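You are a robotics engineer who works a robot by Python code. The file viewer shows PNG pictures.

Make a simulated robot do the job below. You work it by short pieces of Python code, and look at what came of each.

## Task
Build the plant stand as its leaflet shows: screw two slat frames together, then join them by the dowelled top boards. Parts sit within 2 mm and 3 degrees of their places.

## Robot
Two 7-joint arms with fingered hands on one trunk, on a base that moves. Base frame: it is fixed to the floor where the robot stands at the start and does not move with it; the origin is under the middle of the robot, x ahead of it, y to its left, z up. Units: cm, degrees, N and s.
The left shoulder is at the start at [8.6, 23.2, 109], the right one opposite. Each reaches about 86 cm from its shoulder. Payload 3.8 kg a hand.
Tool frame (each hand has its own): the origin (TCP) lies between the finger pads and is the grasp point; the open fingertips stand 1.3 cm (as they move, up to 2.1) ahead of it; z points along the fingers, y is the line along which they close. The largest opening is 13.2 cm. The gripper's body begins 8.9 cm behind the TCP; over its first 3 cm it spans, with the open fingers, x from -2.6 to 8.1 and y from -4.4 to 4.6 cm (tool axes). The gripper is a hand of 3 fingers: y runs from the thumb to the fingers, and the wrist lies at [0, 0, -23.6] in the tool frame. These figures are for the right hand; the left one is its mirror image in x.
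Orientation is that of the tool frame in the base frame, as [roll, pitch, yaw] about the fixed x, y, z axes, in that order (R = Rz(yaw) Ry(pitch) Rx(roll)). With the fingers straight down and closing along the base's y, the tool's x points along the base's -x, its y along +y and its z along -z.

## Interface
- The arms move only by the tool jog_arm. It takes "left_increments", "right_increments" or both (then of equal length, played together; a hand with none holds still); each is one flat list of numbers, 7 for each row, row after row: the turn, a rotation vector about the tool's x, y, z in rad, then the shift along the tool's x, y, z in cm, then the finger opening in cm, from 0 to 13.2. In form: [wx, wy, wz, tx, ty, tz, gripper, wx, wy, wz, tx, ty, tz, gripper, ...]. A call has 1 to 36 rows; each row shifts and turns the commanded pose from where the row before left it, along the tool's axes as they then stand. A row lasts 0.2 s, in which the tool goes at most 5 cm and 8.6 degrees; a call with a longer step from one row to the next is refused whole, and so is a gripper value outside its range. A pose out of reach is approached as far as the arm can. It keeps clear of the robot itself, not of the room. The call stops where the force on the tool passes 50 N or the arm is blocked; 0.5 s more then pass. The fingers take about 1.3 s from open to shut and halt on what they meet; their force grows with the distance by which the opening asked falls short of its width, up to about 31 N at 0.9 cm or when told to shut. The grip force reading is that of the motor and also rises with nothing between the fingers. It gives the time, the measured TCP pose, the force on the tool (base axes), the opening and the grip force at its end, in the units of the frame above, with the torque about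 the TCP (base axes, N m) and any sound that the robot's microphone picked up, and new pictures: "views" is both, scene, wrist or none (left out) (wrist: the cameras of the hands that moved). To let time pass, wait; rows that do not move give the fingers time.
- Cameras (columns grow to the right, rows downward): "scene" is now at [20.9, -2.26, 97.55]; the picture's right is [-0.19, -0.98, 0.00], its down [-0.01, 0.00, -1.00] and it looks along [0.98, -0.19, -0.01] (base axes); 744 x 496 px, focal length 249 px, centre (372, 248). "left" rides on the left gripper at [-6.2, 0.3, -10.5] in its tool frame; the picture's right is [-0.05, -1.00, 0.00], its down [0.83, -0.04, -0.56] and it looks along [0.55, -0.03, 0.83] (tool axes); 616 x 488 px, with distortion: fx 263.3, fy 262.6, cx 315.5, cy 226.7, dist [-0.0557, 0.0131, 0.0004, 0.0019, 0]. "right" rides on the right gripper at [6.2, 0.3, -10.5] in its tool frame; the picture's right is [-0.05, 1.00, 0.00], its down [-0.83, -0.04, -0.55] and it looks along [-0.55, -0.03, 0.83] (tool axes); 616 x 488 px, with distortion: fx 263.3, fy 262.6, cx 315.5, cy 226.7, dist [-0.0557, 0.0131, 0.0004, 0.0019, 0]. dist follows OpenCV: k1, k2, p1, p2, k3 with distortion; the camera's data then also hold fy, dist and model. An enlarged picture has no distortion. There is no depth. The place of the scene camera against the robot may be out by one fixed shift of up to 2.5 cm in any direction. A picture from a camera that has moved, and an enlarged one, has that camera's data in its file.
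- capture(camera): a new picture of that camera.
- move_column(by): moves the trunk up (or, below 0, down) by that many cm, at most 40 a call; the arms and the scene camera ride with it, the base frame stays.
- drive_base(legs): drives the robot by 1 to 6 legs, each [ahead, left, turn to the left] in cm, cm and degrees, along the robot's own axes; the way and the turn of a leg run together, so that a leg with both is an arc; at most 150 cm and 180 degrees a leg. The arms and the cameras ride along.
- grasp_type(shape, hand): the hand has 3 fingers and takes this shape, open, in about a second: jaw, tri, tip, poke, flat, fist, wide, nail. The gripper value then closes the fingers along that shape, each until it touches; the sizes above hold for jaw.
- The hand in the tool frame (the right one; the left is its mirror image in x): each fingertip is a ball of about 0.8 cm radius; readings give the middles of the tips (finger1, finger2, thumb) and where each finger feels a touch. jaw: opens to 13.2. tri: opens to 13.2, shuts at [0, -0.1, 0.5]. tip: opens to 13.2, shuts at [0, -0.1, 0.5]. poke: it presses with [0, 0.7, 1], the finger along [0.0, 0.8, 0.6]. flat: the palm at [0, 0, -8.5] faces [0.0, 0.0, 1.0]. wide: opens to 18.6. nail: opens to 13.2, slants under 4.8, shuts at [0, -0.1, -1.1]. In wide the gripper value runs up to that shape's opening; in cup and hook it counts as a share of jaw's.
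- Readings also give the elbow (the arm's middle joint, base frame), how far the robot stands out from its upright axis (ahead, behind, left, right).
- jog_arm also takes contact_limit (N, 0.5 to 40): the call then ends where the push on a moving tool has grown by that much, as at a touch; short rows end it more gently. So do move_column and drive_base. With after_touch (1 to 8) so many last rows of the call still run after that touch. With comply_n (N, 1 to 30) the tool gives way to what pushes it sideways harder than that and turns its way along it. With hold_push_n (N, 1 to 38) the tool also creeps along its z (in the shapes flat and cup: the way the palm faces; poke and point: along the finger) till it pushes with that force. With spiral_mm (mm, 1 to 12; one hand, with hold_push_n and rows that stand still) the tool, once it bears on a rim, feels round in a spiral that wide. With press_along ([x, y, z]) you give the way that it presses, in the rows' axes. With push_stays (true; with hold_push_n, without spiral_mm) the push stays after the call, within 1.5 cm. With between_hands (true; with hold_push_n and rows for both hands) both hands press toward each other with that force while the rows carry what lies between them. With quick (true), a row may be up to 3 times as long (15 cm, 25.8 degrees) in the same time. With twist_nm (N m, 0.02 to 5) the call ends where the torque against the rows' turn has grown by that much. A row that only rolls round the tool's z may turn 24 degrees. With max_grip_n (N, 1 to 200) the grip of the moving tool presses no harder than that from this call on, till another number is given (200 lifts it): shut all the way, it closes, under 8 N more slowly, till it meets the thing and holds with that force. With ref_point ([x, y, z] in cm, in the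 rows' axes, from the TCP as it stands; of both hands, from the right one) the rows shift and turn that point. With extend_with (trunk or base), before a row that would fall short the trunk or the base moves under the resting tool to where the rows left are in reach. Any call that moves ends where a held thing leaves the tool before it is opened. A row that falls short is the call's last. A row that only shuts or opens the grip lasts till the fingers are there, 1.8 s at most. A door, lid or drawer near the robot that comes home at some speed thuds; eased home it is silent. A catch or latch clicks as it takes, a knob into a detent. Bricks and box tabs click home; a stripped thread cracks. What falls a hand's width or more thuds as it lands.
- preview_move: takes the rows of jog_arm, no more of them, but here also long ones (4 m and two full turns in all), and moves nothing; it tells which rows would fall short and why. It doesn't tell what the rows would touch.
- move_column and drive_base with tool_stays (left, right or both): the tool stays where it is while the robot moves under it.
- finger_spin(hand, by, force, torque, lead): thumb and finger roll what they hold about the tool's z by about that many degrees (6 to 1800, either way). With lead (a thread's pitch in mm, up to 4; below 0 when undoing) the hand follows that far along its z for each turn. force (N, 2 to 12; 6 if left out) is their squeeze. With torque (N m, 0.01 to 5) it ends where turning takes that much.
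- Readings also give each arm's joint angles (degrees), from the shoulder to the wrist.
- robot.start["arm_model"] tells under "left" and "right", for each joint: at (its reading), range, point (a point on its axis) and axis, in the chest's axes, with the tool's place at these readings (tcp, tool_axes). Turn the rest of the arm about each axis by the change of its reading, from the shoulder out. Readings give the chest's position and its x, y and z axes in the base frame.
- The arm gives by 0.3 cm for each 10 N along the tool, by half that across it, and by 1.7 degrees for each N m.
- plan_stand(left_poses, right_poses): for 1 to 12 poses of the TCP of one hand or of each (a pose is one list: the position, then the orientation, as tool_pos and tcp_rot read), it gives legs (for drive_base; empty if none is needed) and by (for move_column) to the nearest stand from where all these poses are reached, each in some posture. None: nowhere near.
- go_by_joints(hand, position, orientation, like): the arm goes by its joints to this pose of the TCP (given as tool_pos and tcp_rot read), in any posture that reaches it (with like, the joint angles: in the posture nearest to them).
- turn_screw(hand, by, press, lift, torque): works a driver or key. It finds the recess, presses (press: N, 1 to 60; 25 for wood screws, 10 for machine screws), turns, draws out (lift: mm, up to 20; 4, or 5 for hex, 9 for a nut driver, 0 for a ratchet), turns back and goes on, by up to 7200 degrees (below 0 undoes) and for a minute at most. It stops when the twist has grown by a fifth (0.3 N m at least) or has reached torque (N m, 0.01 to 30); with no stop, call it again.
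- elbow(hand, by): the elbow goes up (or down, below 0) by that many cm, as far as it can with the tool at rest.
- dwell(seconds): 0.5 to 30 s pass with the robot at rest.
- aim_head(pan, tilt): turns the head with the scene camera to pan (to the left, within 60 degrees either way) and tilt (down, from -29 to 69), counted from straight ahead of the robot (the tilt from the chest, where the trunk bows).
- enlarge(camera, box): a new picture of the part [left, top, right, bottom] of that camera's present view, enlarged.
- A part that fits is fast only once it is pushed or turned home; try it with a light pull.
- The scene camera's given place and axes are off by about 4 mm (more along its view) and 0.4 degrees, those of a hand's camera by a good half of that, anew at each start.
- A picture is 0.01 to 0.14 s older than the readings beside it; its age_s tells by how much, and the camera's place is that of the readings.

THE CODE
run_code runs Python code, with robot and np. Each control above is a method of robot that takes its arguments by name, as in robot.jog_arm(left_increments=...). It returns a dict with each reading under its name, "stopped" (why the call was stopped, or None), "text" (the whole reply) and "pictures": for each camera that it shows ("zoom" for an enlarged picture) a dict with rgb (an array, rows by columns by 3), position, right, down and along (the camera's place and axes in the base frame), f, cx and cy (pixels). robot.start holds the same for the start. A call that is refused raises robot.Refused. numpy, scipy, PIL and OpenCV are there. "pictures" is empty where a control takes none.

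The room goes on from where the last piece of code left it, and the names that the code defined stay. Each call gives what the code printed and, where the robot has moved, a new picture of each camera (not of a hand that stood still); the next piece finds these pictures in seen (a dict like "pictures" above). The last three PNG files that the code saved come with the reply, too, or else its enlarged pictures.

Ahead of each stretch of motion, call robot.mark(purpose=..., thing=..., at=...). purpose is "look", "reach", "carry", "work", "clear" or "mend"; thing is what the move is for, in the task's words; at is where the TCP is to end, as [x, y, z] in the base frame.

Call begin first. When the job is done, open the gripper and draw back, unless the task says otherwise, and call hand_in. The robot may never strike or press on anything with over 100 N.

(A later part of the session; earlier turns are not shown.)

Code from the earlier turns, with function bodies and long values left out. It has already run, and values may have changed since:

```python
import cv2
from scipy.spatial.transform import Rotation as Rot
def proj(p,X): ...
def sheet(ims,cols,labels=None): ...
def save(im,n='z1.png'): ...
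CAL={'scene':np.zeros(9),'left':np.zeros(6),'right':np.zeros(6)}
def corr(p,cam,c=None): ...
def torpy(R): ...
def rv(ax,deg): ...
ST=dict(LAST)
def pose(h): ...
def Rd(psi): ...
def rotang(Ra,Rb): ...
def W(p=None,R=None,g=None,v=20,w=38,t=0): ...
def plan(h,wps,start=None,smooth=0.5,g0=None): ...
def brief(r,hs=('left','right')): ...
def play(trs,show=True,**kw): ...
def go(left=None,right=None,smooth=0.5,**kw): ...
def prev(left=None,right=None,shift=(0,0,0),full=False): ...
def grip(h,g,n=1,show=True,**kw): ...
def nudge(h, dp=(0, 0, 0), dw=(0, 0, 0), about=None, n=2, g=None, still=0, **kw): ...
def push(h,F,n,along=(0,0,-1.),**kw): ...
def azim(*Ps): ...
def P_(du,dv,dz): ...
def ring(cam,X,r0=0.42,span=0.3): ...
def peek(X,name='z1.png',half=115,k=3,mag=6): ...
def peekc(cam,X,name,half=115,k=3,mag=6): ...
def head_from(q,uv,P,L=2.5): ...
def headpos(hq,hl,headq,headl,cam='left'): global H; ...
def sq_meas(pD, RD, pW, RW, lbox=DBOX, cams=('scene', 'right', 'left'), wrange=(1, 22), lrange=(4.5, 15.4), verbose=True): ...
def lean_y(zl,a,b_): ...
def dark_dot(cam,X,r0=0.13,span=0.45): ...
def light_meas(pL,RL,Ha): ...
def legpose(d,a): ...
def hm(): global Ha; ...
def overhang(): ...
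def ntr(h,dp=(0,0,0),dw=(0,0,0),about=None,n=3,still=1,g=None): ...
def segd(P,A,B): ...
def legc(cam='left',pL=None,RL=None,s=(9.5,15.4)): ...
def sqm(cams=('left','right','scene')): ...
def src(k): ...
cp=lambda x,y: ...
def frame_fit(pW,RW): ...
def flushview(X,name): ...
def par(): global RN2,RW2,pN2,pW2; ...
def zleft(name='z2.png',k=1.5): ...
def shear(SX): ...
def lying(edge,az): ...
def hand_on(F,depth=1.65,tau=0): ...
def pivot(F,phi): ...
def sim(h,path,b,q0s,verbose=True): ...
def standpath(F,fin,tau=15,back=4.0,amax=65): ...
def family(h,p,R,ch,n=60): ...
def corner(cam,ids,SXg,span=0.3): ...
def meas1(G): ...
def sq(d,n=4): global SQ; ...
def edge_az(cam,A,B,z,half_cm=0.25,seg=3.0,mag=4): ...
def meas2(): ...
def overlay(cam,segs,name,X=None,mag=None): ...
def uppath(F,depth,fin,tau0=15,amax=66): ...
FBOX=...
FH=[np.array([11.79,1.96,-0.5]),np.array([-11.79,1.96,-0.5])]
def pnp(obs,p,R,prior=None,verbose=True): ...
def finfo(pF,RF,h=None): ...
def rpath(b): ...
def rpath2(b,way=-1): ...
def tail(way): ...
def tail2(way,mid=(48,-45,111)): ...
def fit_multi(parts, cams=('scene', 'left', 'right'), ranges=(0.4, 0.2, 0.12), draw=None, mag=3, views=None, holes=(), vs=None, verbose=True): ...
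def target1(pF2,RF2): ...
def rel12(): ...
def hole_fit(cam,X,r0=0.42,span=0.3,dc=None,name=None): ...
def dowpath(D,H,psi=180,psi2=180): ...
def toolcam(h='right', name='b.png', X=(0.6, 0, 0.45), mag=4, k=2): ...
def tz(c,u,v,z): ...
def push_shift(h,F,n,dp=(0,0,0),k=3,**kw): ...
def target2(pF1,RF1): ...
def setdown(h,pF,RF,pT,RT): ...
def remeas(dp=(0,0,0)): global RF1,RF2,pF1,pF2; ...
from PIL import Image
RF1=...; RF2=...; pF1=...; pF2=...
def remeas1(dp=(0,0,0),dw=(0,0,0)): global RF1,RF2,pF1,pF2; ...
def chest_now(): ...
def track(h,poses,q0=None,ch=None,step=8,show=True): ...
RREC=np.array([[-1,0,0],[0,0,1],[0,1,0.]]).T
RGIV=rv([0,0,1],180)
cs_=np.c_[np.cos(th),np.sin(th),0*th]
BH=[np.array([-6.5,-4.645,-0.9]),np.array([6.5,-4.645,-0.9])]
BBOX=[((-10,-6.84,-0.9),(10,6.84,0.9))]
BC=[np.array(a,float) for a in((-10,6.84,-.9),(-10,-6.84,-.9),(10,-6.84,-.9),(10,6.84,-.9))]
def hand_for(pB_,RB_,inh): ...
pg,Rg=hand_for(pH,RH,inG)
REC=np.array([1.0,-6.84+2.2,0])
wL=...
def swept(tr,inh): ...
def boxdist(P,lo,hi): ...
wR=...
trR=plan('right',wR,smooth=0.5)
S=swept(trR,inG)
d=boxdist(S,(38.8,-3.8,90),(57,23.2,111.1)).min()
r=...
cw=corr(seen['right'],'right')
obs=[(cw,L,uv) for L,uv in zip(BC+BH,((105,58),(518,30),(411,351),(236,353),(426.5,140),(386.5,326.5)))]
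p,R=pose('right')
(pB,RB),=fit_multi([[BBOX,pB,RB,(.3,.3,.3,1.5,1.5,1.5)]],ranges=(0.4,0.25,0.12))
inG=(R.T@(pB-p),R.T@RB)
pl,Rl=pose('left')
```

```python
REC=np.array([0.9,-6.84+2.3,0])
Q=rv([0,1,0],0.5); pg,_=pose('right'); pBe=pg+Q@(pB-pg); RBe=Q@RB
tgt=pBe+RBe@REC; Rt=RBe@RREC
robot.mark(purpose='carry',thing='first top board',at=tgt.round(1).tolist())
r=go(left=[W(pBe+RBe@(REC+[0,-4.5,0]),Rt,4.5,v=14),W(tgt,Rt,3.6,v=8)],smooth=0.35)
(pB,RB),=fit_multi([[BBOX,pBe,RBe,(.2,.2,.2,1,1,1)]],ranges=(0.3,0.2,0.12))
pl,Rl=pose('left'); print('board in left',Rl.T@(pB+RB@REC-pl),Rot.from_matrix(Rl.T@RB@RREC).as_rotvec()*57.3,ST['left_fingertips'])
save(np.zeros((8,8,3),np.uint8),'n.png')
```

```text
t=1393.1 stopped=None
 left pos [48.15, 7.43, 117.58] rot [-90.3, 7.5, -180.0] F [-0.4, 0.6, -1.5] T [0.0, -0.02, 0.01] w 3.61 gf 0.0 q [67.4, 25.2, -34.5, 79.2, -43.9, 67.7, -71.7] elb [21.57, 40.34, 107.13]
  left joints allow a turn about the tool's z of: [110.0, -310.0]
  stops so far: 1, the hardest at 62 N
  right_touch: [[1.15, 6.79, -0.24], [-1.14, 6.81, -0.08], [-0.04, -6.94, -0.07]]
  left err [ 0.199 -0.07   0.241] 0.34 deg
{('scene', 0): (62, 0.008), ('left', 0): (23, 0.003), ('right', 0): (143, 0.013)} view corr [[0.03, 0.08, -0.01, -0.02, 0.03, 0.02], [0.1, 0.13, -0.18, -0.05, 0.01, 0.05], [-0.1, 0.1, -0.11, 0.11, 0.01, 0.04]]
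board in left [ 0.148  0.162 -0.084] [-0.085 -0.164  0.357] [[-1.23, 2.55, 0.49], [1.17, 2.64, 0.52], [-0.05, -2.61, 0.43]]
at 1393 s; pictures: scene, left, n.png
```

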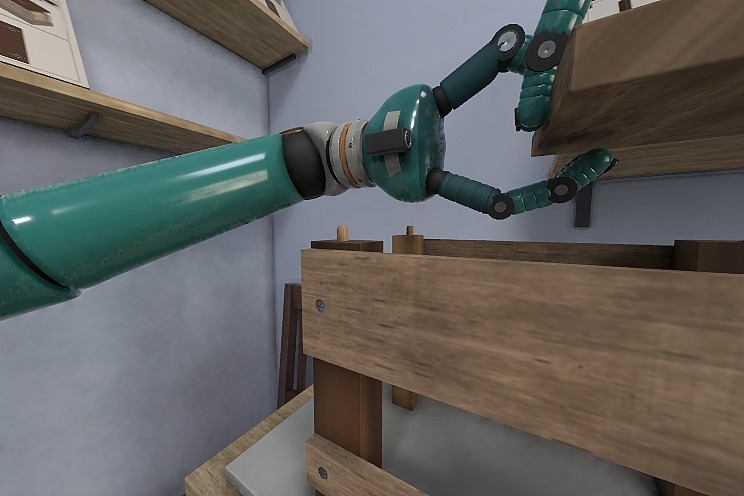

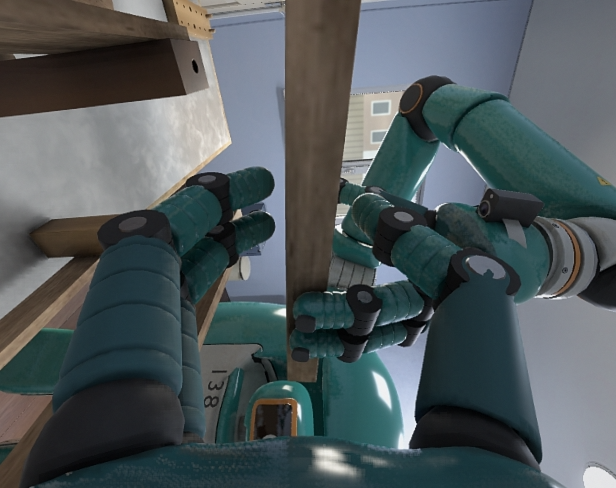

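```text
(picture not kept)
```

```python
r=grip('left',0,n=1,max_grip_n=200); print(r['right_force'],r['right_wrist_torque'])
```

```text
t=1394.7 stopped=None
 left pos [47.99, 7.4, 117.54] rot [-90.3, 7.5, -179.9] F [-1.2, -2.0, -0.4] T [0.04, -0.03, 0.0] w 1.52 gf 31.1 q [67.4, 25.2, -34.6, 79.5, -44.0, 67.5, -71.5] elb [21.57, 40.34, 107.13]
  left joints allow a turn about the tool's z of: [110.0, -310.0]
  stops so far: 1, the hardest at 62 N
  left_touch: [[-1.14, 1.07, 0.42], [1.28, 0.97, 0.4], [0.03, -0.72, 0.25]]
  right_touch: [[1.23, 6.79, -0.17], [-1.17, 6.85, -0.14], [-0.06, -6.9, -0.02]]
  tips [[-1.1, 1.59, 0.57], [1.24, 1.48, 0.39], [-0.03, -1.4, 0.29]]
[0.1, 1.9, -2.1] [-0.08, 0.06, 0.06]
at 1395 s; pictures: scene, left
```

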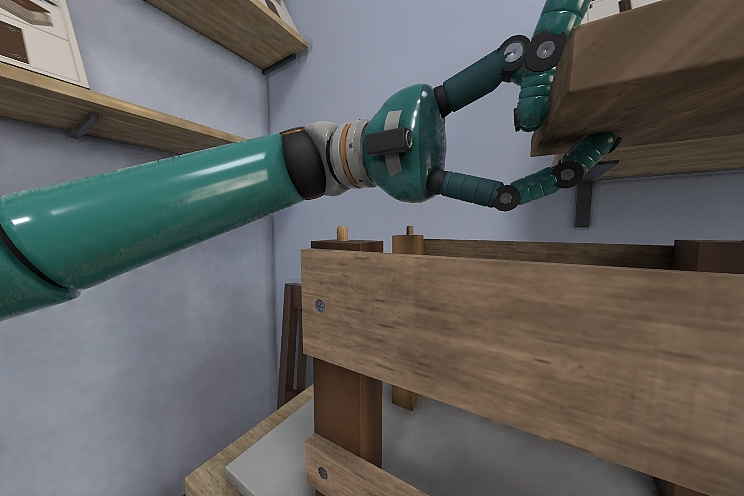

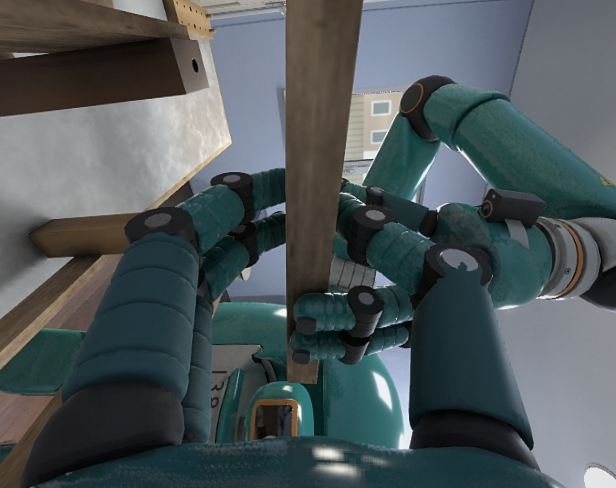

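```python
p,R=pose('right')
robot.mark(purpose='clear',thing='first top board',at=(p-3.2*R[:,2]).round(1).tolist())
r=grip('right',15.3,n=1,show=False)
r=go(right=[W(p-3.3*R[:,2],R,15.3,v=10)],smooth=0.3); print(r['left_force'],r['left_wrist_torque'],r['left_fingertips'])
(pB,RB),=fit_multi([[BBOX,pB,RB,(.3,.3,.3,2,2,2)]],ranges=(0.5,0.3,0.2,0.12))
pl,Rl=pose('left'); inL=(Rl.T@(pB-pl),Rl.T@RB); print('board in left',Rl.T@(pB+RB@REC-pl),Rot.from_matrix(Rl.T@RB@RREC).as_rotvec()*57.3)
save(np.zeros((8,8,3),np.uint8),'n.png')
```

```text
t=1397.4 stopped=None
 right pos [43.27, 2.96, 120.85] rot [-179.8, 11.3, -179.6] F [0.2, 0.4, 0.2] T [-0.01, -0.02, 0.02] w 15.24 gf 0.0 q [119.6, 63.0, -68.2, 113.3, 115.2, -102.9, 13.8] elb [44.35, -25.36, 137.19]
  right joints allow a turn about the tool's z of: [170.0, -190.0]
  stops so far: 1, the hardest at 62 N
  left_touch: [[-1.06, 1.0, 0.48], [1.22, 0.98, 0.44], [-0.04, -0.89, 0.31]]
  right err [ 0.094 -0.146  0.077] 0.39 deg
[0.1, -0.6, 0.7] [0.11, -0.03, -0.01] [[-1.1, 1.59, 0.57], [1.24, 1.48, 0.39], [-0.07, -1.34, 0.23]]
{('scene', 0): (82, 0.005), ('left', 0): (22, 0.003), ('right', 0): (153, 0.011)} view corr [[0.02, 0.07, -0.01, -0.01, 0.02, 0.01], [0.12, 0.06, -0.08, -0.07, 0.08, -0.04], [-0.06, 0.1, -0.1, 0.05, 0.05, -0.05]]
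board in left [ 0.04   0.084 -0.206] [-0.309  0.257  0.673]
at 1397 s; pictures: scene, right, n.png
```

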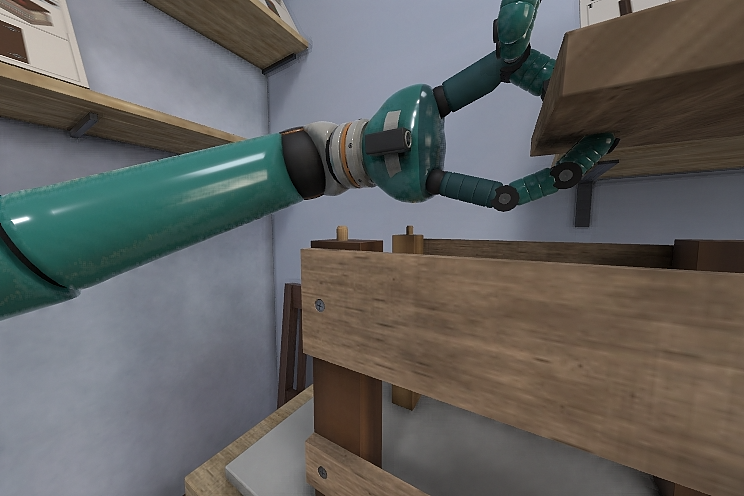

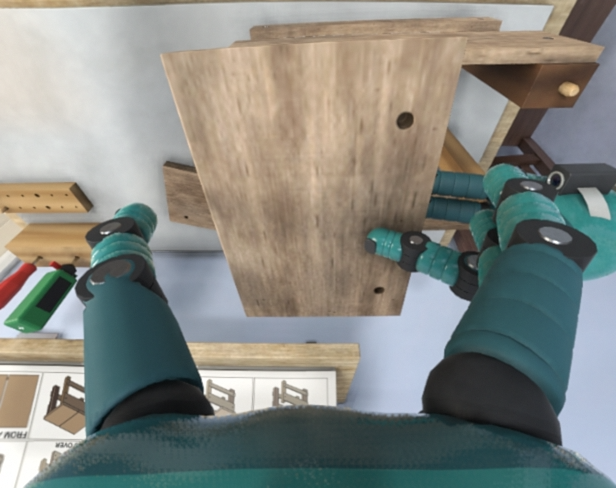

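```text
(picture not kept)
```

```python
cc=CAL['right'].copy(); cc[:6]+=fit_multi.vc['right']; ims=[]
for hb in BH:
    X=pB+RB@hb; z=peekc('right',X,None,half=70,k=2); c=corr(z,'right',cc); im=z['rgb'].copy()
    for u,v in proj(c,X+0.5*cs_@RB.T)[::3]: cv2.circle(im,(int(round(u)),int(round(v))),1,(0,255,0),-1)
    ims.append(im)
save(sheet(ims,2),'o.png')
def place_pose(Ha,Hb):
    # Ha near dowel, Hb far dowel (at leg-top level), left end: hole edge towards +y
    d=Hb-Ha; yaw=np.degrees(np.arctan2(d[1],d[0])); R=rv([0,0,1],yaw+180); return (Ha+Hb)/2+R@[0,4.645,0.9],R
pP,RP=place_pose(pF1+RF1@FH[0],pF2+RF2@FH[1]); print(pP,RP.round(2))
ph,Rh=hand_for(pP+[0,0,2.4],RP,inL); print(ph,torpy(Rh))
pl,Rl=pose('left')
tot=Rot.from_matrix(Rl.T@Rh).as_rotvec(); print(np.degrees(tot))
def rollto(a): return rv([0,1,0],a)@Rl
wL=[W(pl+[0,8,0.8],rollto(4),0,v=14),W((47.5,18.5,120.5),rollto(32),0,v=14,w=39),W((47.2,21,121),rollto(100),0,w=40),W((47.1,21.2,119.5),rollto(150),0,w=40),W(ph+[0,0,2.5],rv([0,1,0],-6)@Rh,0,w=38,v=8),W(ph,Rh,0,v=6,w=20)]
p,R=pose('right'); Rv=rv([1,0,0],15)@Rd(270)
wR=[W(p+[0,-9,0],R,10,v=14),W((45,-7,120),rv([1,0,0],8)@rv([0,1,0],-5)@Rd(225),4,w=36),W((47,-3,119),Rv,3,w=36)]
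trL=plan('left',wL,smooth=0.5); trR=plan('right',wR,smooth=0.5); S=swept(trL,inL)
print('near frame',boxdist(S,(38.8,-3.8,90),(43,23.2,111.05)).min(1).round(1)); print('far',boxdist(S,(52.8,-3.8,90),(57,23.2,111.1)).min(1).round(1))
print('board min y',S[:,:,1].min(1).round(0)); print('right fingers y',np.round([ (a+b@[0,g/2+3.4,-3])[1] for a,b,g in trR],0))
track('left',[(str(i),w['p'],w['R']) for i,w in enumerate(wL)]); track('right',[(str(i),w['p'],w['R']) for i,w in enumerate(wR)])
```

```text
[ 47.905  16.801 110.885] [[-1.   -0.01  0.  ]
 [ 0.01 -1.    0.  ]
 [ 0.    0.    1.  ]]
[ 47.007  21.145 113.2  ] [90.308  0.674 -0.837]
[  1.503  -0.522 171.827]
near frame [3.9 4.  4.3 4.8 5.7 7.2 8.2 8.7 9.2 9.5 9.7 9.9 8.7 7.5 6.2 5.  3.8 2.6 1.6 1.3 1.1 1.1 1.5 1.9 2.2 2.4 2.5 2.7 2.5 2.1 1.7 1.6]
far [ 6.5  6.5  6.5  6.6  6.5  6.1  5.6  5.1  4.4  3.7  2.8  2.1  1.9  2.1  2.2  3.1  4.2  5.4  6.6  7.9  9.  10.2  9.8  9.4  8.7  7.9  7.2  6.4  4.4
  2.8  1.9  1.5]
board min y [-4. -3. -2.  1.  3.  5.  6.  6.  7.  8.  8.  8.  8.  9.  9.  9. 10. 10. 10. 10. 10. 10. 10. 10. 10. 10. 10. 10. 10. 10. 10. 10.]
right fingers y [14. 11.  9.  7.  4.  3. -1. -1. -2. -2. -3. -3. -4. -4. -4. -4. -4. -4. -4. -4.]
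0          [ 68.  31. -31.  73. -39.  77. -71.] err 0.00 margin 38 elbow [ 20.  43. 109.] wrist [ 48.  39. 118.]
1          [ 71.  37. -35.  71. -32.  79. -44.] err 0.02 margin 36 elbow [ 19.  45. 112.] wrist [ 48.  42. 121.]
2          [ 77.  44. -49.  69. -17.  80.  15.] err 0.00 margin 35 elbow [ 18.  48. 116.] wrist [ 47.  45. 121.]
3          [ 81.  48. -61.  69.  -7.  78.  56.] err 0.02 margin 36 elbow [ 18.  48. 118.] wrist [ 47.  45. 119.]
4          [ 82.  48. -70.  69.  -2.  79.  81.] err 0.02 margin 36 elbow [ 18.  48. 118.] wrist [ 47.  45. 116.]
5          [ 80.  47. -72.  68.  -2.  79.  84.] err 0.02 margin 36 elbow [ 18.  48. 117.] wrist [ 47.  45. 113.]
0          [ 117.   80.  -65.  124.  119. -104.    8.] err 0.00 margin 11 elbow [ 42. -35. 136.] wrist [ 39.  -6. 144.]
1          [106.  87. -58. 121. 121. -99. -45.] err 0.00 margin 12 elbow [ 41. -38. 133.] wrist [ 43. -10. 143.]
2          [ 98.  82. -53. 115. 120. -94. -93.] err 0.00 margin 17 elbow [ 43. -37. 131.] wrist [ 47.  -9. 142.]
at 1397 s; pictures: o.png
```

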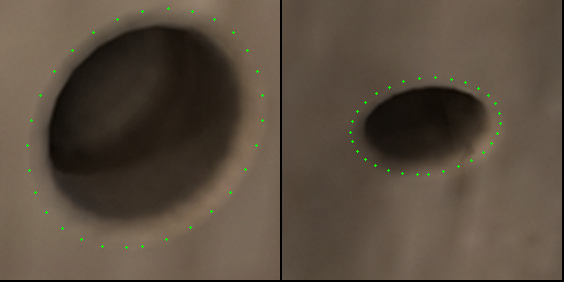

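```python
def swept(tr,inh):
    P=np.array([[x,y,z] for x in np.linspace(-10,10,11) for y in(-6.84,0,6.84) for z in(-.9,.9)])
    return np.array([(p+R@inh[0])+P@(R@inh[1]).T for p,R,g in tr])
wL=[W(pl+[0,8,1.0],rollto(4),0,v=14),W((47.5,18.5,121.5),rollto(30),0,v=14,w=39),W((47.2,21,122.8),rollto(90),0,w=40),W((47.1,21.2,121.5),rollto(148),0,w=40),W(ph+[0,0,3.0],rv([0,1,0],-7)@Rh,0,w=38,v=8),W(ph,Rh,0,v=6,w=20)]
trL=plan('left',wL,smooth=0.5); S=swept(trL,inL)
d1=boxdist(S,(38.8,-3.8,90),(43,23.2,111.05)).min(1); d2=boxdist(S,(52.8,-3.8,90),(57,23.2,111.1)).min(1); print(np.minimum(d1,d2).round(1))
r=prev(left=wL,right=wR)
if np.minimum(d1,d2)[:-3].min()>2.2 and 'every row' in r['text']:
    robot.mark(purpose='carry',thing='first top board',at=ph.round(1).tolist())
    r=play({'left':trL,'right':trR})
```

```text
[3.9 4.1 4.4 4.9 5.9 6.6 6.3 6.  5.5 4.8 4.1 3.5 3.3 3.6 3.7 4.2 4.3 3.4 2.9 2.9 2.6 3.  3.4 3.7 3.6 3.4 3.3 3.1 2.7 2.  1.5 1.3]
every row is in reach
left fingertips at the last pose, as now bent (base frame): [[45.7, 20.8, 114.6], [48.1, 20.9, 114.6], [46.8, 20.9, 111.8]]
right fingertips at the last pose, as now bent (base frame): [[38.4, -4.1, 118.9], [38.4, -1.8, 119.5], [55.5, -3.0, 119.1]]
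t=1404.1 stopped=None
 left pos [46.87, 21.18, 113.25] rot [90.0, 0.9, -0.7] F [-1.0, 0.4, -2.6] T [0.09, 0.03, 0.01] w 1.51 gf 31.7 q [80.3, 47.4, -72.3, 67.9, -1.1, 78.8, 84.2] elb [17.89, 48.35, 116.78]
 right pos [46.81, -2.84, 118.94] rot [-179.6, 14.9, -89.8] F [-0.3, 1.0, -0.6] T [0.0, -0.03, 0.04] w 2.89 gf 0.0 q [97.8, 82.0, -52.7, 115.5, 119.5, -94.4, -92.1] elb [43.11, -36.62, 130.38]
  left joints allow a turn about the tool's z of: [290.0, -110.0]
  right joints allow a turn about the tool's z of: [270.0, -80.0]
  stops so far: 1, the hardest at 62 N
  left_touch: [[-1.11, 1.03, 0.43], [1.26, 1.0, 0.37], [-0.04, -0.85, 0.23]]
  left err [-0.137  0.035  0.05 ] 0.41 deg
  right err [-0.19  0.16 -0.06] 0.41 deg
at 1404 s; pictures: scene, right, left
```

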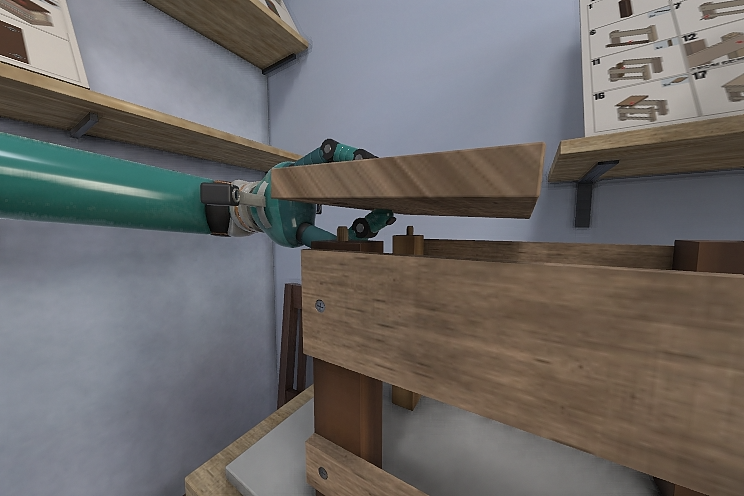

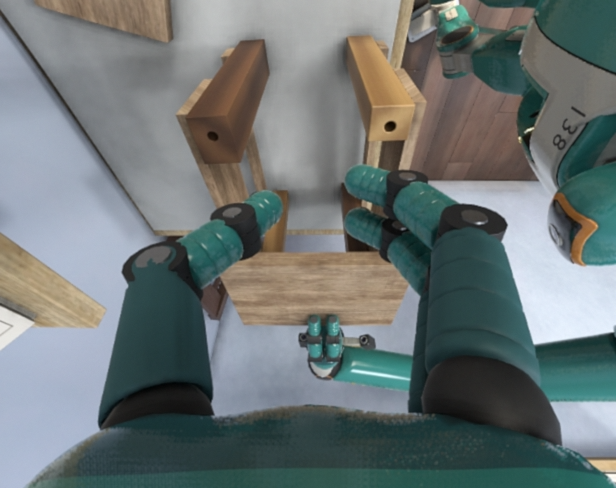

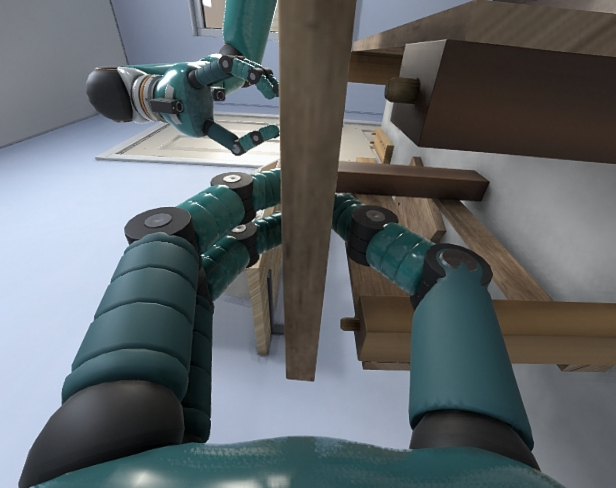

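```python
def measB(h,inh,ends,verbose=True):
    global pF1,RF1,pF2,RF2,pB,RB
    p,R=pose(h); pB,RB=p+R@inh[0],R@inh[1]
    (pF1,RF1),(pF2,RF2),(pB,RB)=fit_multi([[FBOX,pF1,RF1,(.08,.08,.05,.2,.1,.15)],[FBOX,pF2,RF2,(.08,.08,.05,.2,.1,.15)],[BBOX,pB,RB,(.3,.3,.3,1.5,1.5,1.5)]],ranges=(0.35,0.2,0.12),verbose=verbose)
    D=[pF1+RF1@FH[ends[0]],pF2+RF2@FH[ends[1]]]; Hh=sorted([pB+RB@h_ for h_ in BH],key=lambda a:a[0])
    print('dowels',np.round(D,2).tolist(),'spacing %.2f'%np.linalg.norm(D[0]-D[1]),'\nhole - dowel',[(a-b).round(2) for a,b in zip(Hh,D)],'board rpy',torpy(RB))
    return D,Hh,(R.T@(pB-p),R.T@RB)
D,Hh,inL2=measB('left',inL,(0,1))
z1=peek(D[0]+[0,0,1.5],'s1.png',half=200,k=2); z2=peek(D[1]+[0,0,1.5],'s2.png',half=160,k=2)
print(proj(z1,Hh[0]),proj(z1,D[0]+[0,0,1.0]),proj(z2,Hh[1]),proj(z2,D[1]+[0,0,1.08]))
```

```text
{('scene', 0): (194, 0.011), ('scene', 1): (156, 0.029), ('scene', 2): (40, 0.039), ('left', 0): (143, 0.013), ('left', 1): (373, 0.021), ('left', 2): (27, 0.052), ('right', 0): (305, 0.023), ('right', 1): (334, 0.019), ('right', 2): (63, 0.025)} view corr [[-0.05, 0.03, -0.01, 0.08, 0.07, -0.02], [0.28, 0.11, -0.13, -0.22, -0.11, -0.06], [-0.01, 0.07, -0.24, -0.12, 0.18, 0.24]]
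dowels [[41.46, 21.45, 110.04], [54.48, 21.37, 109.99]] spacing 13.02 
hole - dowel [array([-0.38,  0.36,  2.4 ]), array([-0.4 ,  0.35,  2.5 ])] board rpy [ -1.002   0.293 179.57 ]
[[308.732 243.248]] [[402.784 489.32 ]] [[272.395 215.261]] [[320.145 366.542]]
at 1404 s; pictures: s1.png, s2.png
```

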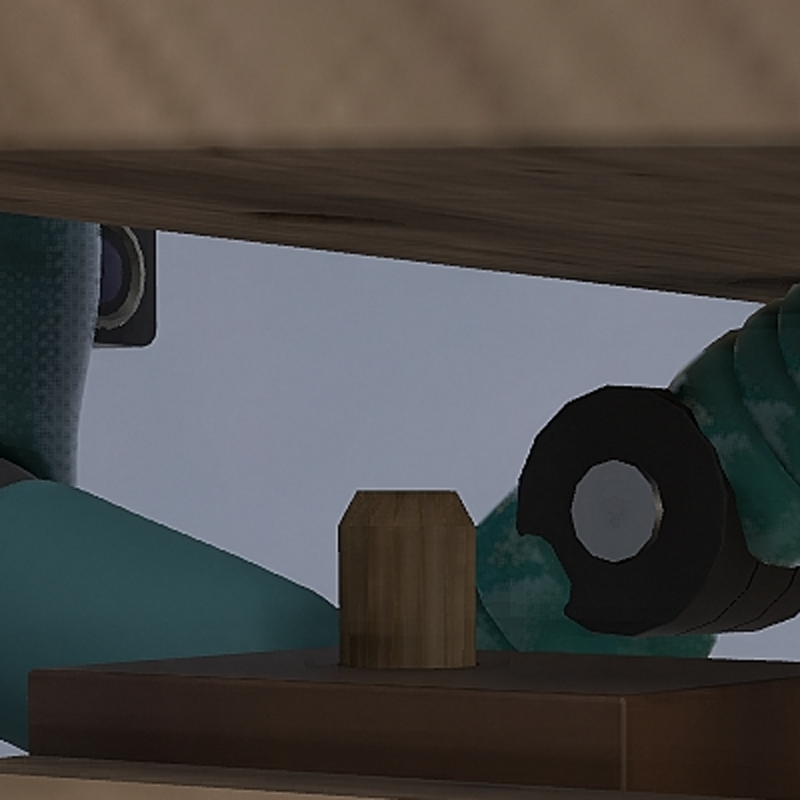

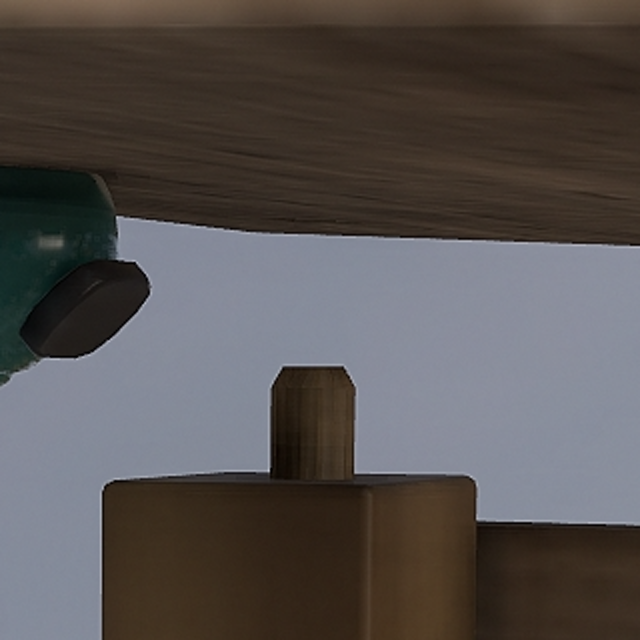

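```python
p,R=pose('left')
(pF1,RF1),(pF2,RF2),(pB,RB)=fit_multi([[FBOX,pF1,RF1,(.08,.08,.05,.2,.1,.15)],[FBOX,pF2,RF2,(.08,.08,.05,.2,.1,.15)],[BBOX,p+R@inL[0],R@inL[1],(.4,.4,.4,2,2,2)]],ranges=(0.7,0.5,0.35,0.2,0.12),draw='f.png')
D=[pF1+RF1@FH[0],pF2+RF2@FH[1]]; Hh=sorted([pB+RB@h_ for h_ in BH],key=lambda a:a[0]); print([(a-b).round(2) for a,b in zip(Hh,D)],torpy(RB))
print(proj(z1,Hh[0]),proj(z2,Hh[1]))
def enh(im,lo=0,hi=90): return np.clip((im.astype(float)-lo)*255/(hi-lo),0,255).astype(np.uint8)
save(np.vstack([cv2.resize(enh(z1['rgb'][150:300,180:580]),(800,450)),cv2.resize(enh(z2['rgb'][120:250,150:450]),(800,390))]),'e.png')
im=np.array(Image.open('f.png')); save(im,'f3.png')
```

```text
{('scene', 0): (192, 0.01), ('scene', 1): (157, 0.026), ('scene', 2): (92, 0.01), ('left', 0): (150, 0.013), ('left', 1): (387, 0.021), ('left', 2): (50, 0.009), ('right', 0): (296, 0.026), ('right', 1): (330, 0.018), ('right', 2): (128, 0.022)} view corr [[-0.04, -0.0, 0.01, 0.01, 0.09, 0.02], [0.26, 0.08, -0.12, -0.3, -0.07, -0.05], [-0.03, 0.04, -0.24, -0.13, 0.19, 0.15]]
[array([-0.24,  0.38,  2.54]), array([-0.28,  0.01,  2.47])] [ -3.128  -0.569 178.065]
[[324.132 214.511]] [[312.145 217.493]]
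at 1404 s; pictures: e.png
```

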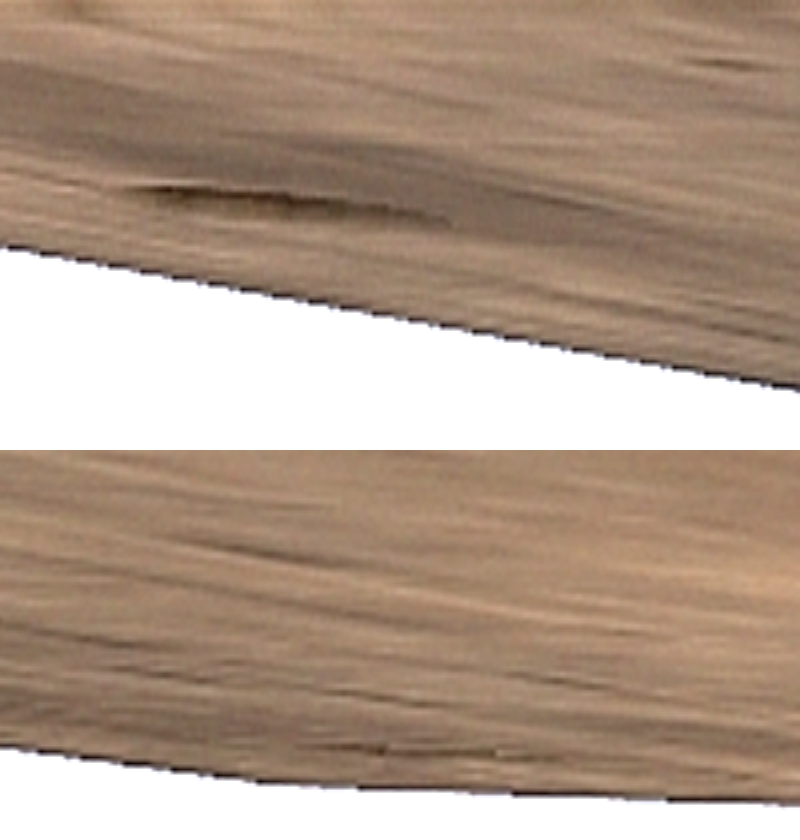

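```python
def measB(h,inh,ends,verbose=True,ranges=(0.5,0.35,0.2,0.12)):
    global pF1,RF1,pF2,RF2,pB,RB
    p,R=pose(h); pB,RB=p+R@inh[0],R@inh[1]
    (pF1,RF1),(pF2,RF2),(pB,RB)=fit_multi([[FBOX,pF1,RF1,(.08,.08,.05,.2,.1,.15)],[FBOX,pF2,RF2,(.08,.08,.05,.2,.1,.15)],[BBOX,pB,RB,(.3,.3,.3,1.5,1.5,1.5)]],ranges=ranges,verbose=verbose)
    D=[pF1+RF1@FH[ends[0]],pF2+RF2@FH[ends[1]]]; Hh=sorted([pB+RB@h_ for h_ in BH],key=lambda a:a[0])
    print('dowels',np.round(D,2).tolist(),'spacing %.2f'%np.linalg.norm(D[0]-D[1]),'\nhole - dowel',[(a-b).round(2) for a,b in zip(Hh,D)],'board rpy',torpy(RB))
    return D,Hh,(R.T@(pB-p),R.T@RB)
p,R=pose('left'); inL=(R.T@(pB-p),R.T@RB)
pP,RP=place_pose(*D); ph,Rh=hand_for(pP+[0,0,1.42],RP,inL); print(ph-p,rotang(R,Rh))
r=go(left=[W(ph,Rh,0,v=3,w=8),W(None,None,0,t=0.2)],smooth=0.3)
D,Hh,inL2=measB('left',inL,(0,1))
print('in-hand change',inL2[0]-inL[0],Rot.from_matrix(inL2[1]@inL[1].T).as_rotvec()*57.3)
z1=peek(D[0]+[0,0,1.0],'s1.png',half=200,k=2)
print(proj(z1,Hh[0]),proj(z1,D[0]+[0,0,1.0]))
```

```text
[ 0.265 -0.181 -1.074] 3.586578840319743
t=1405.5 stopped=None
 left pos [47.06, 20.96, 112.2] rot [86.8, 0.0, 1.0] F [-0.4, -0.6, -1.9] T [0.09, 0.0, 0.0] w 1.50 gf 30.7 q [77.3, 46.6, -71.1, 68.4, 0.2, 77.2, 81.3] elb [17.25, 48.14, 114.89]
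  left joints allow a turn about the tool's z of: [290.0, -110.0]
  stops so far: 1, the hardest at 62 N
  left_touch: [[-1.02, 1.06, 0.42], [1.21, 1.06, 0.39], [0.02, -0.82, 0.33]]
  left err [-0.075 -0.039  0.024] 0.41 deg
{('scene', 0): (202, 0.014), ('scene', 1): (150, 0.027), ('scene', 2): (89, 0.012), ('left', 0): (90, 0.012), ('left', 1): (409, 0.02), ('left', 2): (62, 0.014), ('right', 0): (293, 0.026), ('right', 1): (329, 0.019), ('right', 2): (110, 0.013)} view corr [[-0.0, 0.0, -0.01, 0.04, 0.03, 0.01], [0.21, 0.1, -0.23, -0.28, -0.1, 0.04], [-0.04, 0.04, -0.25, -0.15, 0.2, 0.2]]
dowels [[41.46, 21.42, 110.05], [54.49, 21.34, 110.01]] spacing 13.03 
hole - dowel [array([-0.03, -0.06,  1.35]), array([-0.06, -0.03,  1.45])] board rpy [  0.153   0.229 179.778]
in-hand change [ 0.039 -0.039  0.013] [-0.097  0.002 -0.173]
[[405.431 338.74 ]] [[400.799 400.591]]
at 1405 s; pictures: scene, left, s1.png
```

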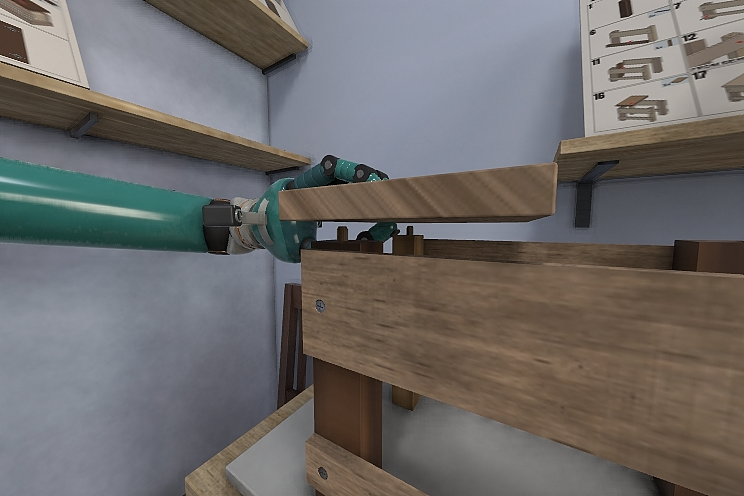

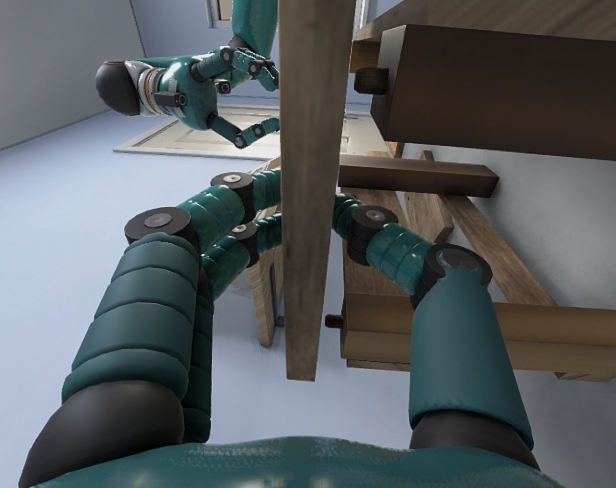

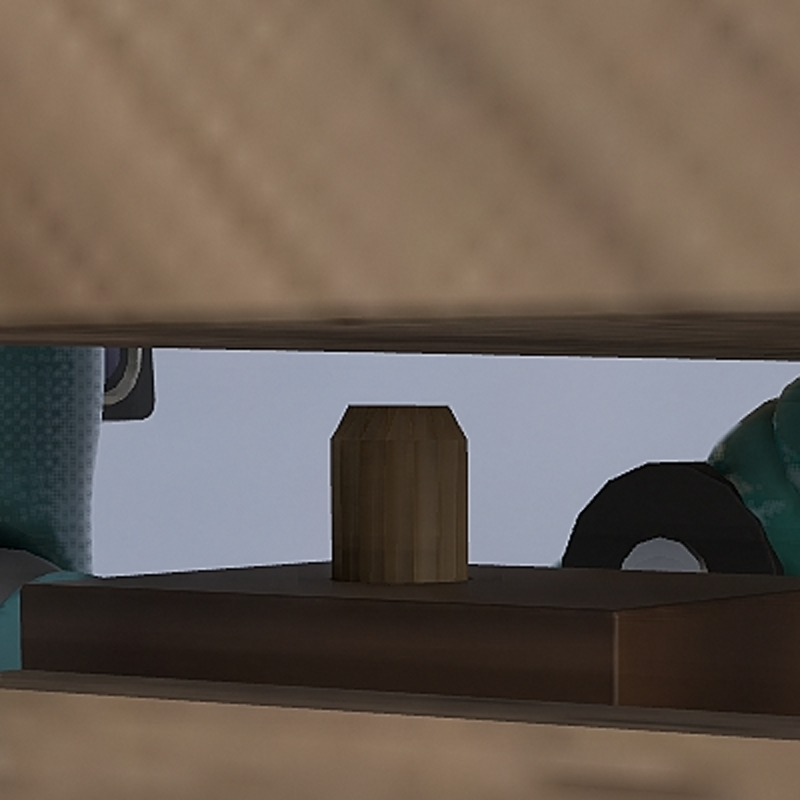

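```python
inL=inL2; p,R=pose('left')
r=nudge('left',(0.04,0.04,-0.72),n=5,still=2); print(ST['left_mean force'])
D,Hh,inL2=measB('left',inL,(0,1))
z1=peek(D[0]+[0,0,1.0],'s1.png',half=200,k=2)
```

```text
t=1406.9 stopped=None
 left pos [47.11, 21.11, 111.58] rot [86.7, 0.0, 0.9] F [0.0, -0.6, 1.2] T [0.09, 0.02, -0.02] w 1.50 gf 31.2 q [76.8, 46.1, -71.2, 67.6, 0.0, 77.8, 80.7] elb [17.48, 47.73, 114.82]
  left joints allow a turn about the tool's z of: [290.0, -110.0]
  stops so far: 1, the hardest at 62 N
  left_touch: [[-1.1, 1.06, 0.41], [1.22, 0.92, 0.38], [0.02, -0.73, 0.4]]
  left err [0.01 0.11 0.1 ] 0.14 deg
[-0.11, -1.08, -0.19]
{('scene', 0): (207, 0.014), ('scene', 1): (151, 0.028), ('scene', 2): (41, 0.006), ('left', 0): (66, 0.012), ('left', 1): (399, 0.023), ('left', 2): (59, 0.013), ('right', 0): (285, 0.025), ('right', 1): (319, 0.02), ('right', 2): (91, 0.012)} view corr [[-0.0, 0.0, 0.01, 0.04, 0.05, 0.04], [0.18, -0.05, -0.03, -0.16, -0.05, -0.08], [-0.05, 0.07, -0.24, -0.08, 0.18, 0.27]]
dowels [[41.42, 21.45, 110.05], [54.52, 21.36, 110.01]] spacing 13.10 
hole - dowel [array([ 0.07, -0.04,  0.73]), array([-0.03,  0.01,  0.84])] board rpy [  0.015   0.347 179.828]
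at 1407 s; pictures: scene, left, s1.png
```

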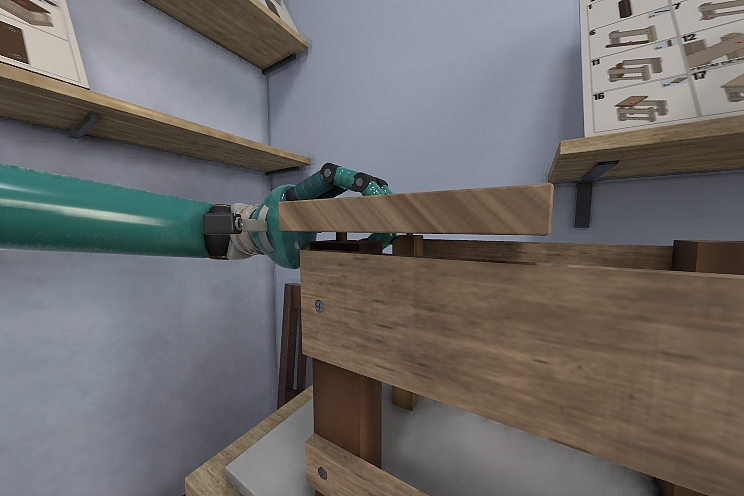

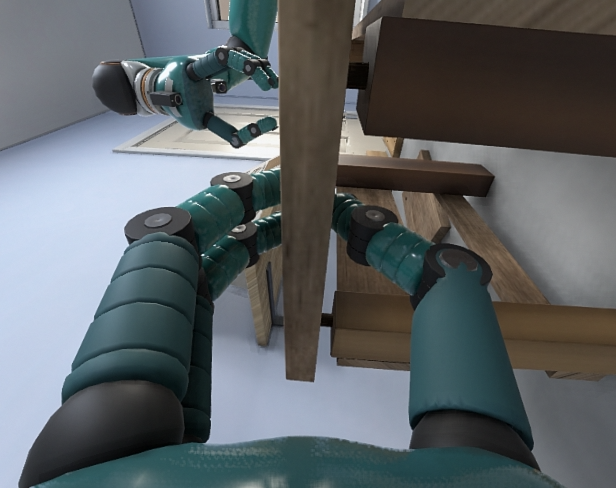

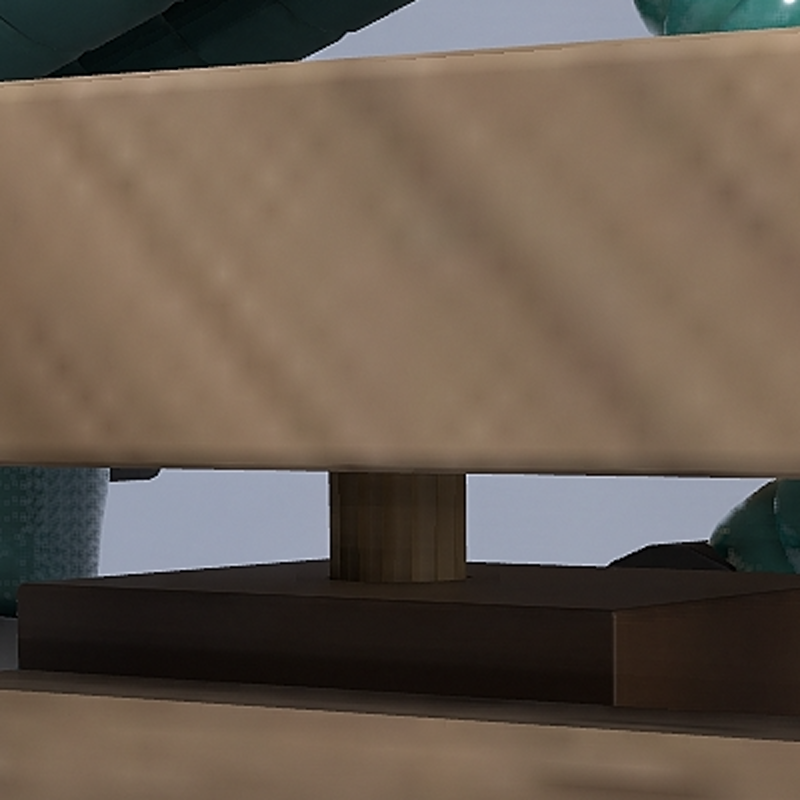

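```python
inL=inL2; p,R=pose('left')
robot.mark(purpose='work',thing='first top board',at=(p-[0,0,0.8]).round(1).tolist())
r=push('left',16,8); brief(r,('left',)); print(r['left_fingertips'])
D,Hh,inL2=measB('left',inL,(0,1),ranges=(0.7,0.5,0.35,0.2,0.12))
z1=peek(D[0]+[0,0,1.0],'s1.png',half=200,k=2)
```

```text
t=1408.7 stopped=None
 left pos [47.18, 21.0, 111.1] rot [86.1, -0.2, 0.9] F [-0.3, -1.7, 13.2] T [-0.06, 0.0, -0.01] w 1.46 gf 31.2 q [76.1, 45.5, -71.0, 66.8, 0.1, 78.3, 80.0] elb [17.4, 47.86, 113.96]
  left joints allow a turn about the tool's z of: [280.0, -110.0]
  stops so far: 1, the hardest at 62 N
  left_touch: [[-1.23, 1.25, 0.47], [1.13, 1.2, 0.42], [0.01, -0.6, 0.3]]
[[-1.14, 1.72, 0.48], [1.18, 1.73, 0.48], [-0.02, -1.22, 0.27]]
{('scene', 0): (208, 0.017), ('scene', 1): (131, 0.028), ('scene', 2): (37, 0.01), ('left', 0): (65, 0.01), ('left', 1): (418, 0.026), ('left', 2): (50, 0.014), ('right', 0): (286, 0.025), ('right', 1): (310, 0.022), ('right', 2): (105, 0.013)} view corr [[0.04, -0.01, -0.02, 0.07, 0.04, 0.07], [0.21, -0.01, -0.11, -0.21, 0.01, -0.06], [-0.05, 0.16, -0.08, -0.05, 0.2, 0.29]]
dowels [[41.43, 21.46, 110.04], [54.54, 21.36, 109.99]] spacing 13.11 
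hole - dowel [array([0.1 , 0.08, 0.51]), array([-0.02,  0.03,  0.6 ])] board rpy [ -0.179   0.181 179.323]
at 1409 s; pictures: scene, left, s1.png
```

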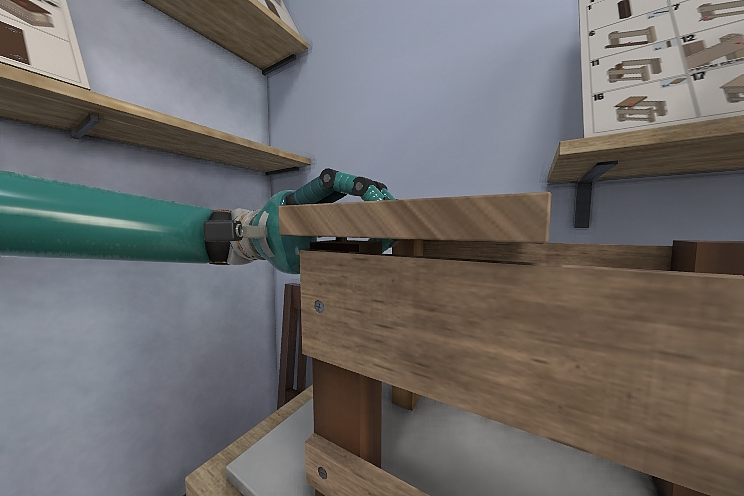

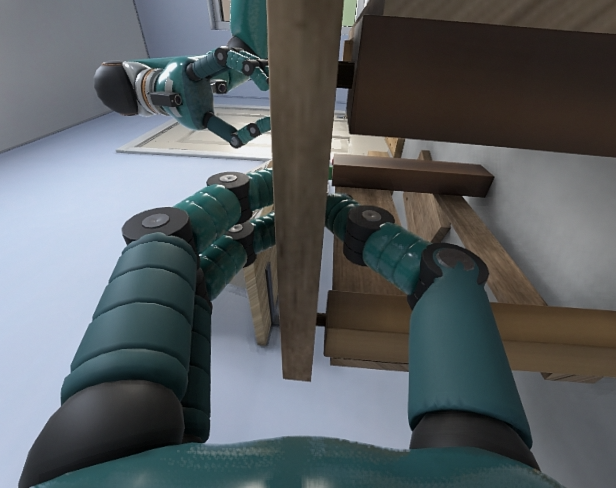

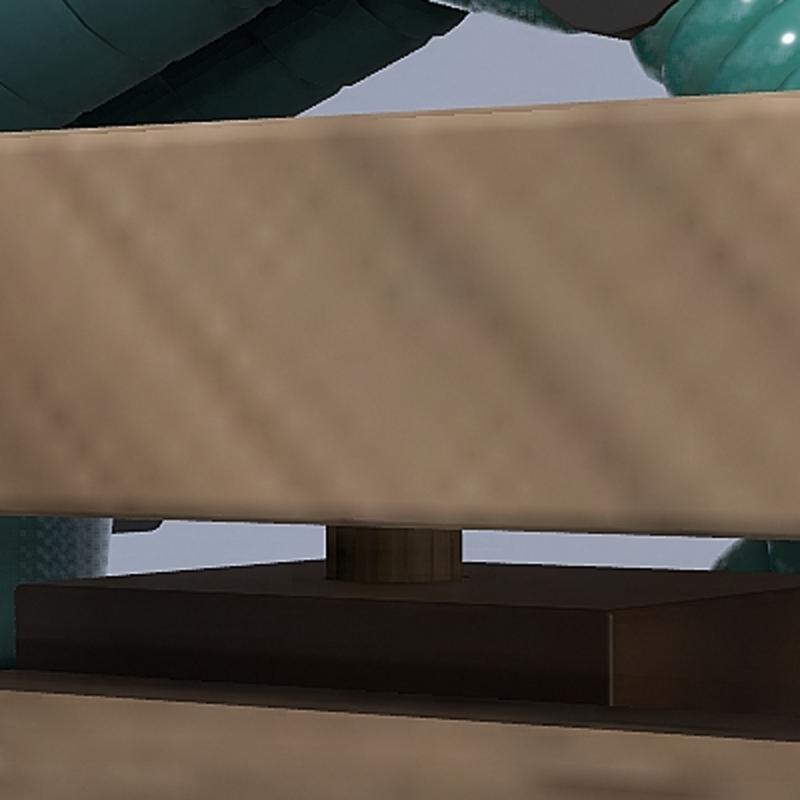

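```python
inL=inL2
r=push('left',32,8); brief(r,('left',)); print(r['left_fingertips'])
D,Hh,inL2=measB('left',inL,(0,1),ranges=(0.7,0.5,0.35,0.2,0.12))
z1=peek(D[0]+[0,0,1.0],'s1.png',half=200,k=2)
```

```text
t=1410.7 stopped=None
 left pos [47.14, 21.2, 109.99] rot [85.3, -0.4, 0.9] F [-0.7, 2.0, 27.2] T [-0.32, -0.02, -0.04] w 1.55 gf 31.1 q [74.9, 44.4, -71.0, 65.2, 0.1, 79.3, 78.6] elb [17.55, 47.28, 113.41]
  left joints allow a turn about the tool's z of: [280.0, -120.0]
  stops so far: 1, the hardest at 62 N
  left_touch: [[-1.21, 2.05, 0.62], [1.29, 1.88, 0.65], [-0.05, 0.21, 0.12]]
[[-1.17, 2.39, 0.71], [1.18, 2.39, 0.7], [0.01, -0.4, -0.03]]
{('scene', 0): (149, 0.008), ('scene', 1): (74, 0.029), ('scene', 2): (22, 0.019), ('left', 0): (47, 0.008), ('left', 1): (395, 0.02), ('left', 2): (61, 0.02), ('right', 0): (290, 0.019), ('right', 1): (316, 0.021), ('right', 2): (76, 0.022)} view corr [[0.05, -0.03, 0.02, 0.01, 0.0, 0.11], [0.39, 0.21, -0.16, -0.18, -0.2, 0.06], [0.09, 0.11, -0.22, 0.03, 0.09, 0.31]]
dowels [[41.41, 21.44, 110.09], [54.51, 21.36, 109.94]] spacing 13.11 
hole - dowel [array([ 0.09,  0.74, -0.25]), array([-0.03,  0.25,  0.24])] board rpy [ -0.045   1.474 177.471]
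at 1411 s; pictures: scene, left, s1.png
```

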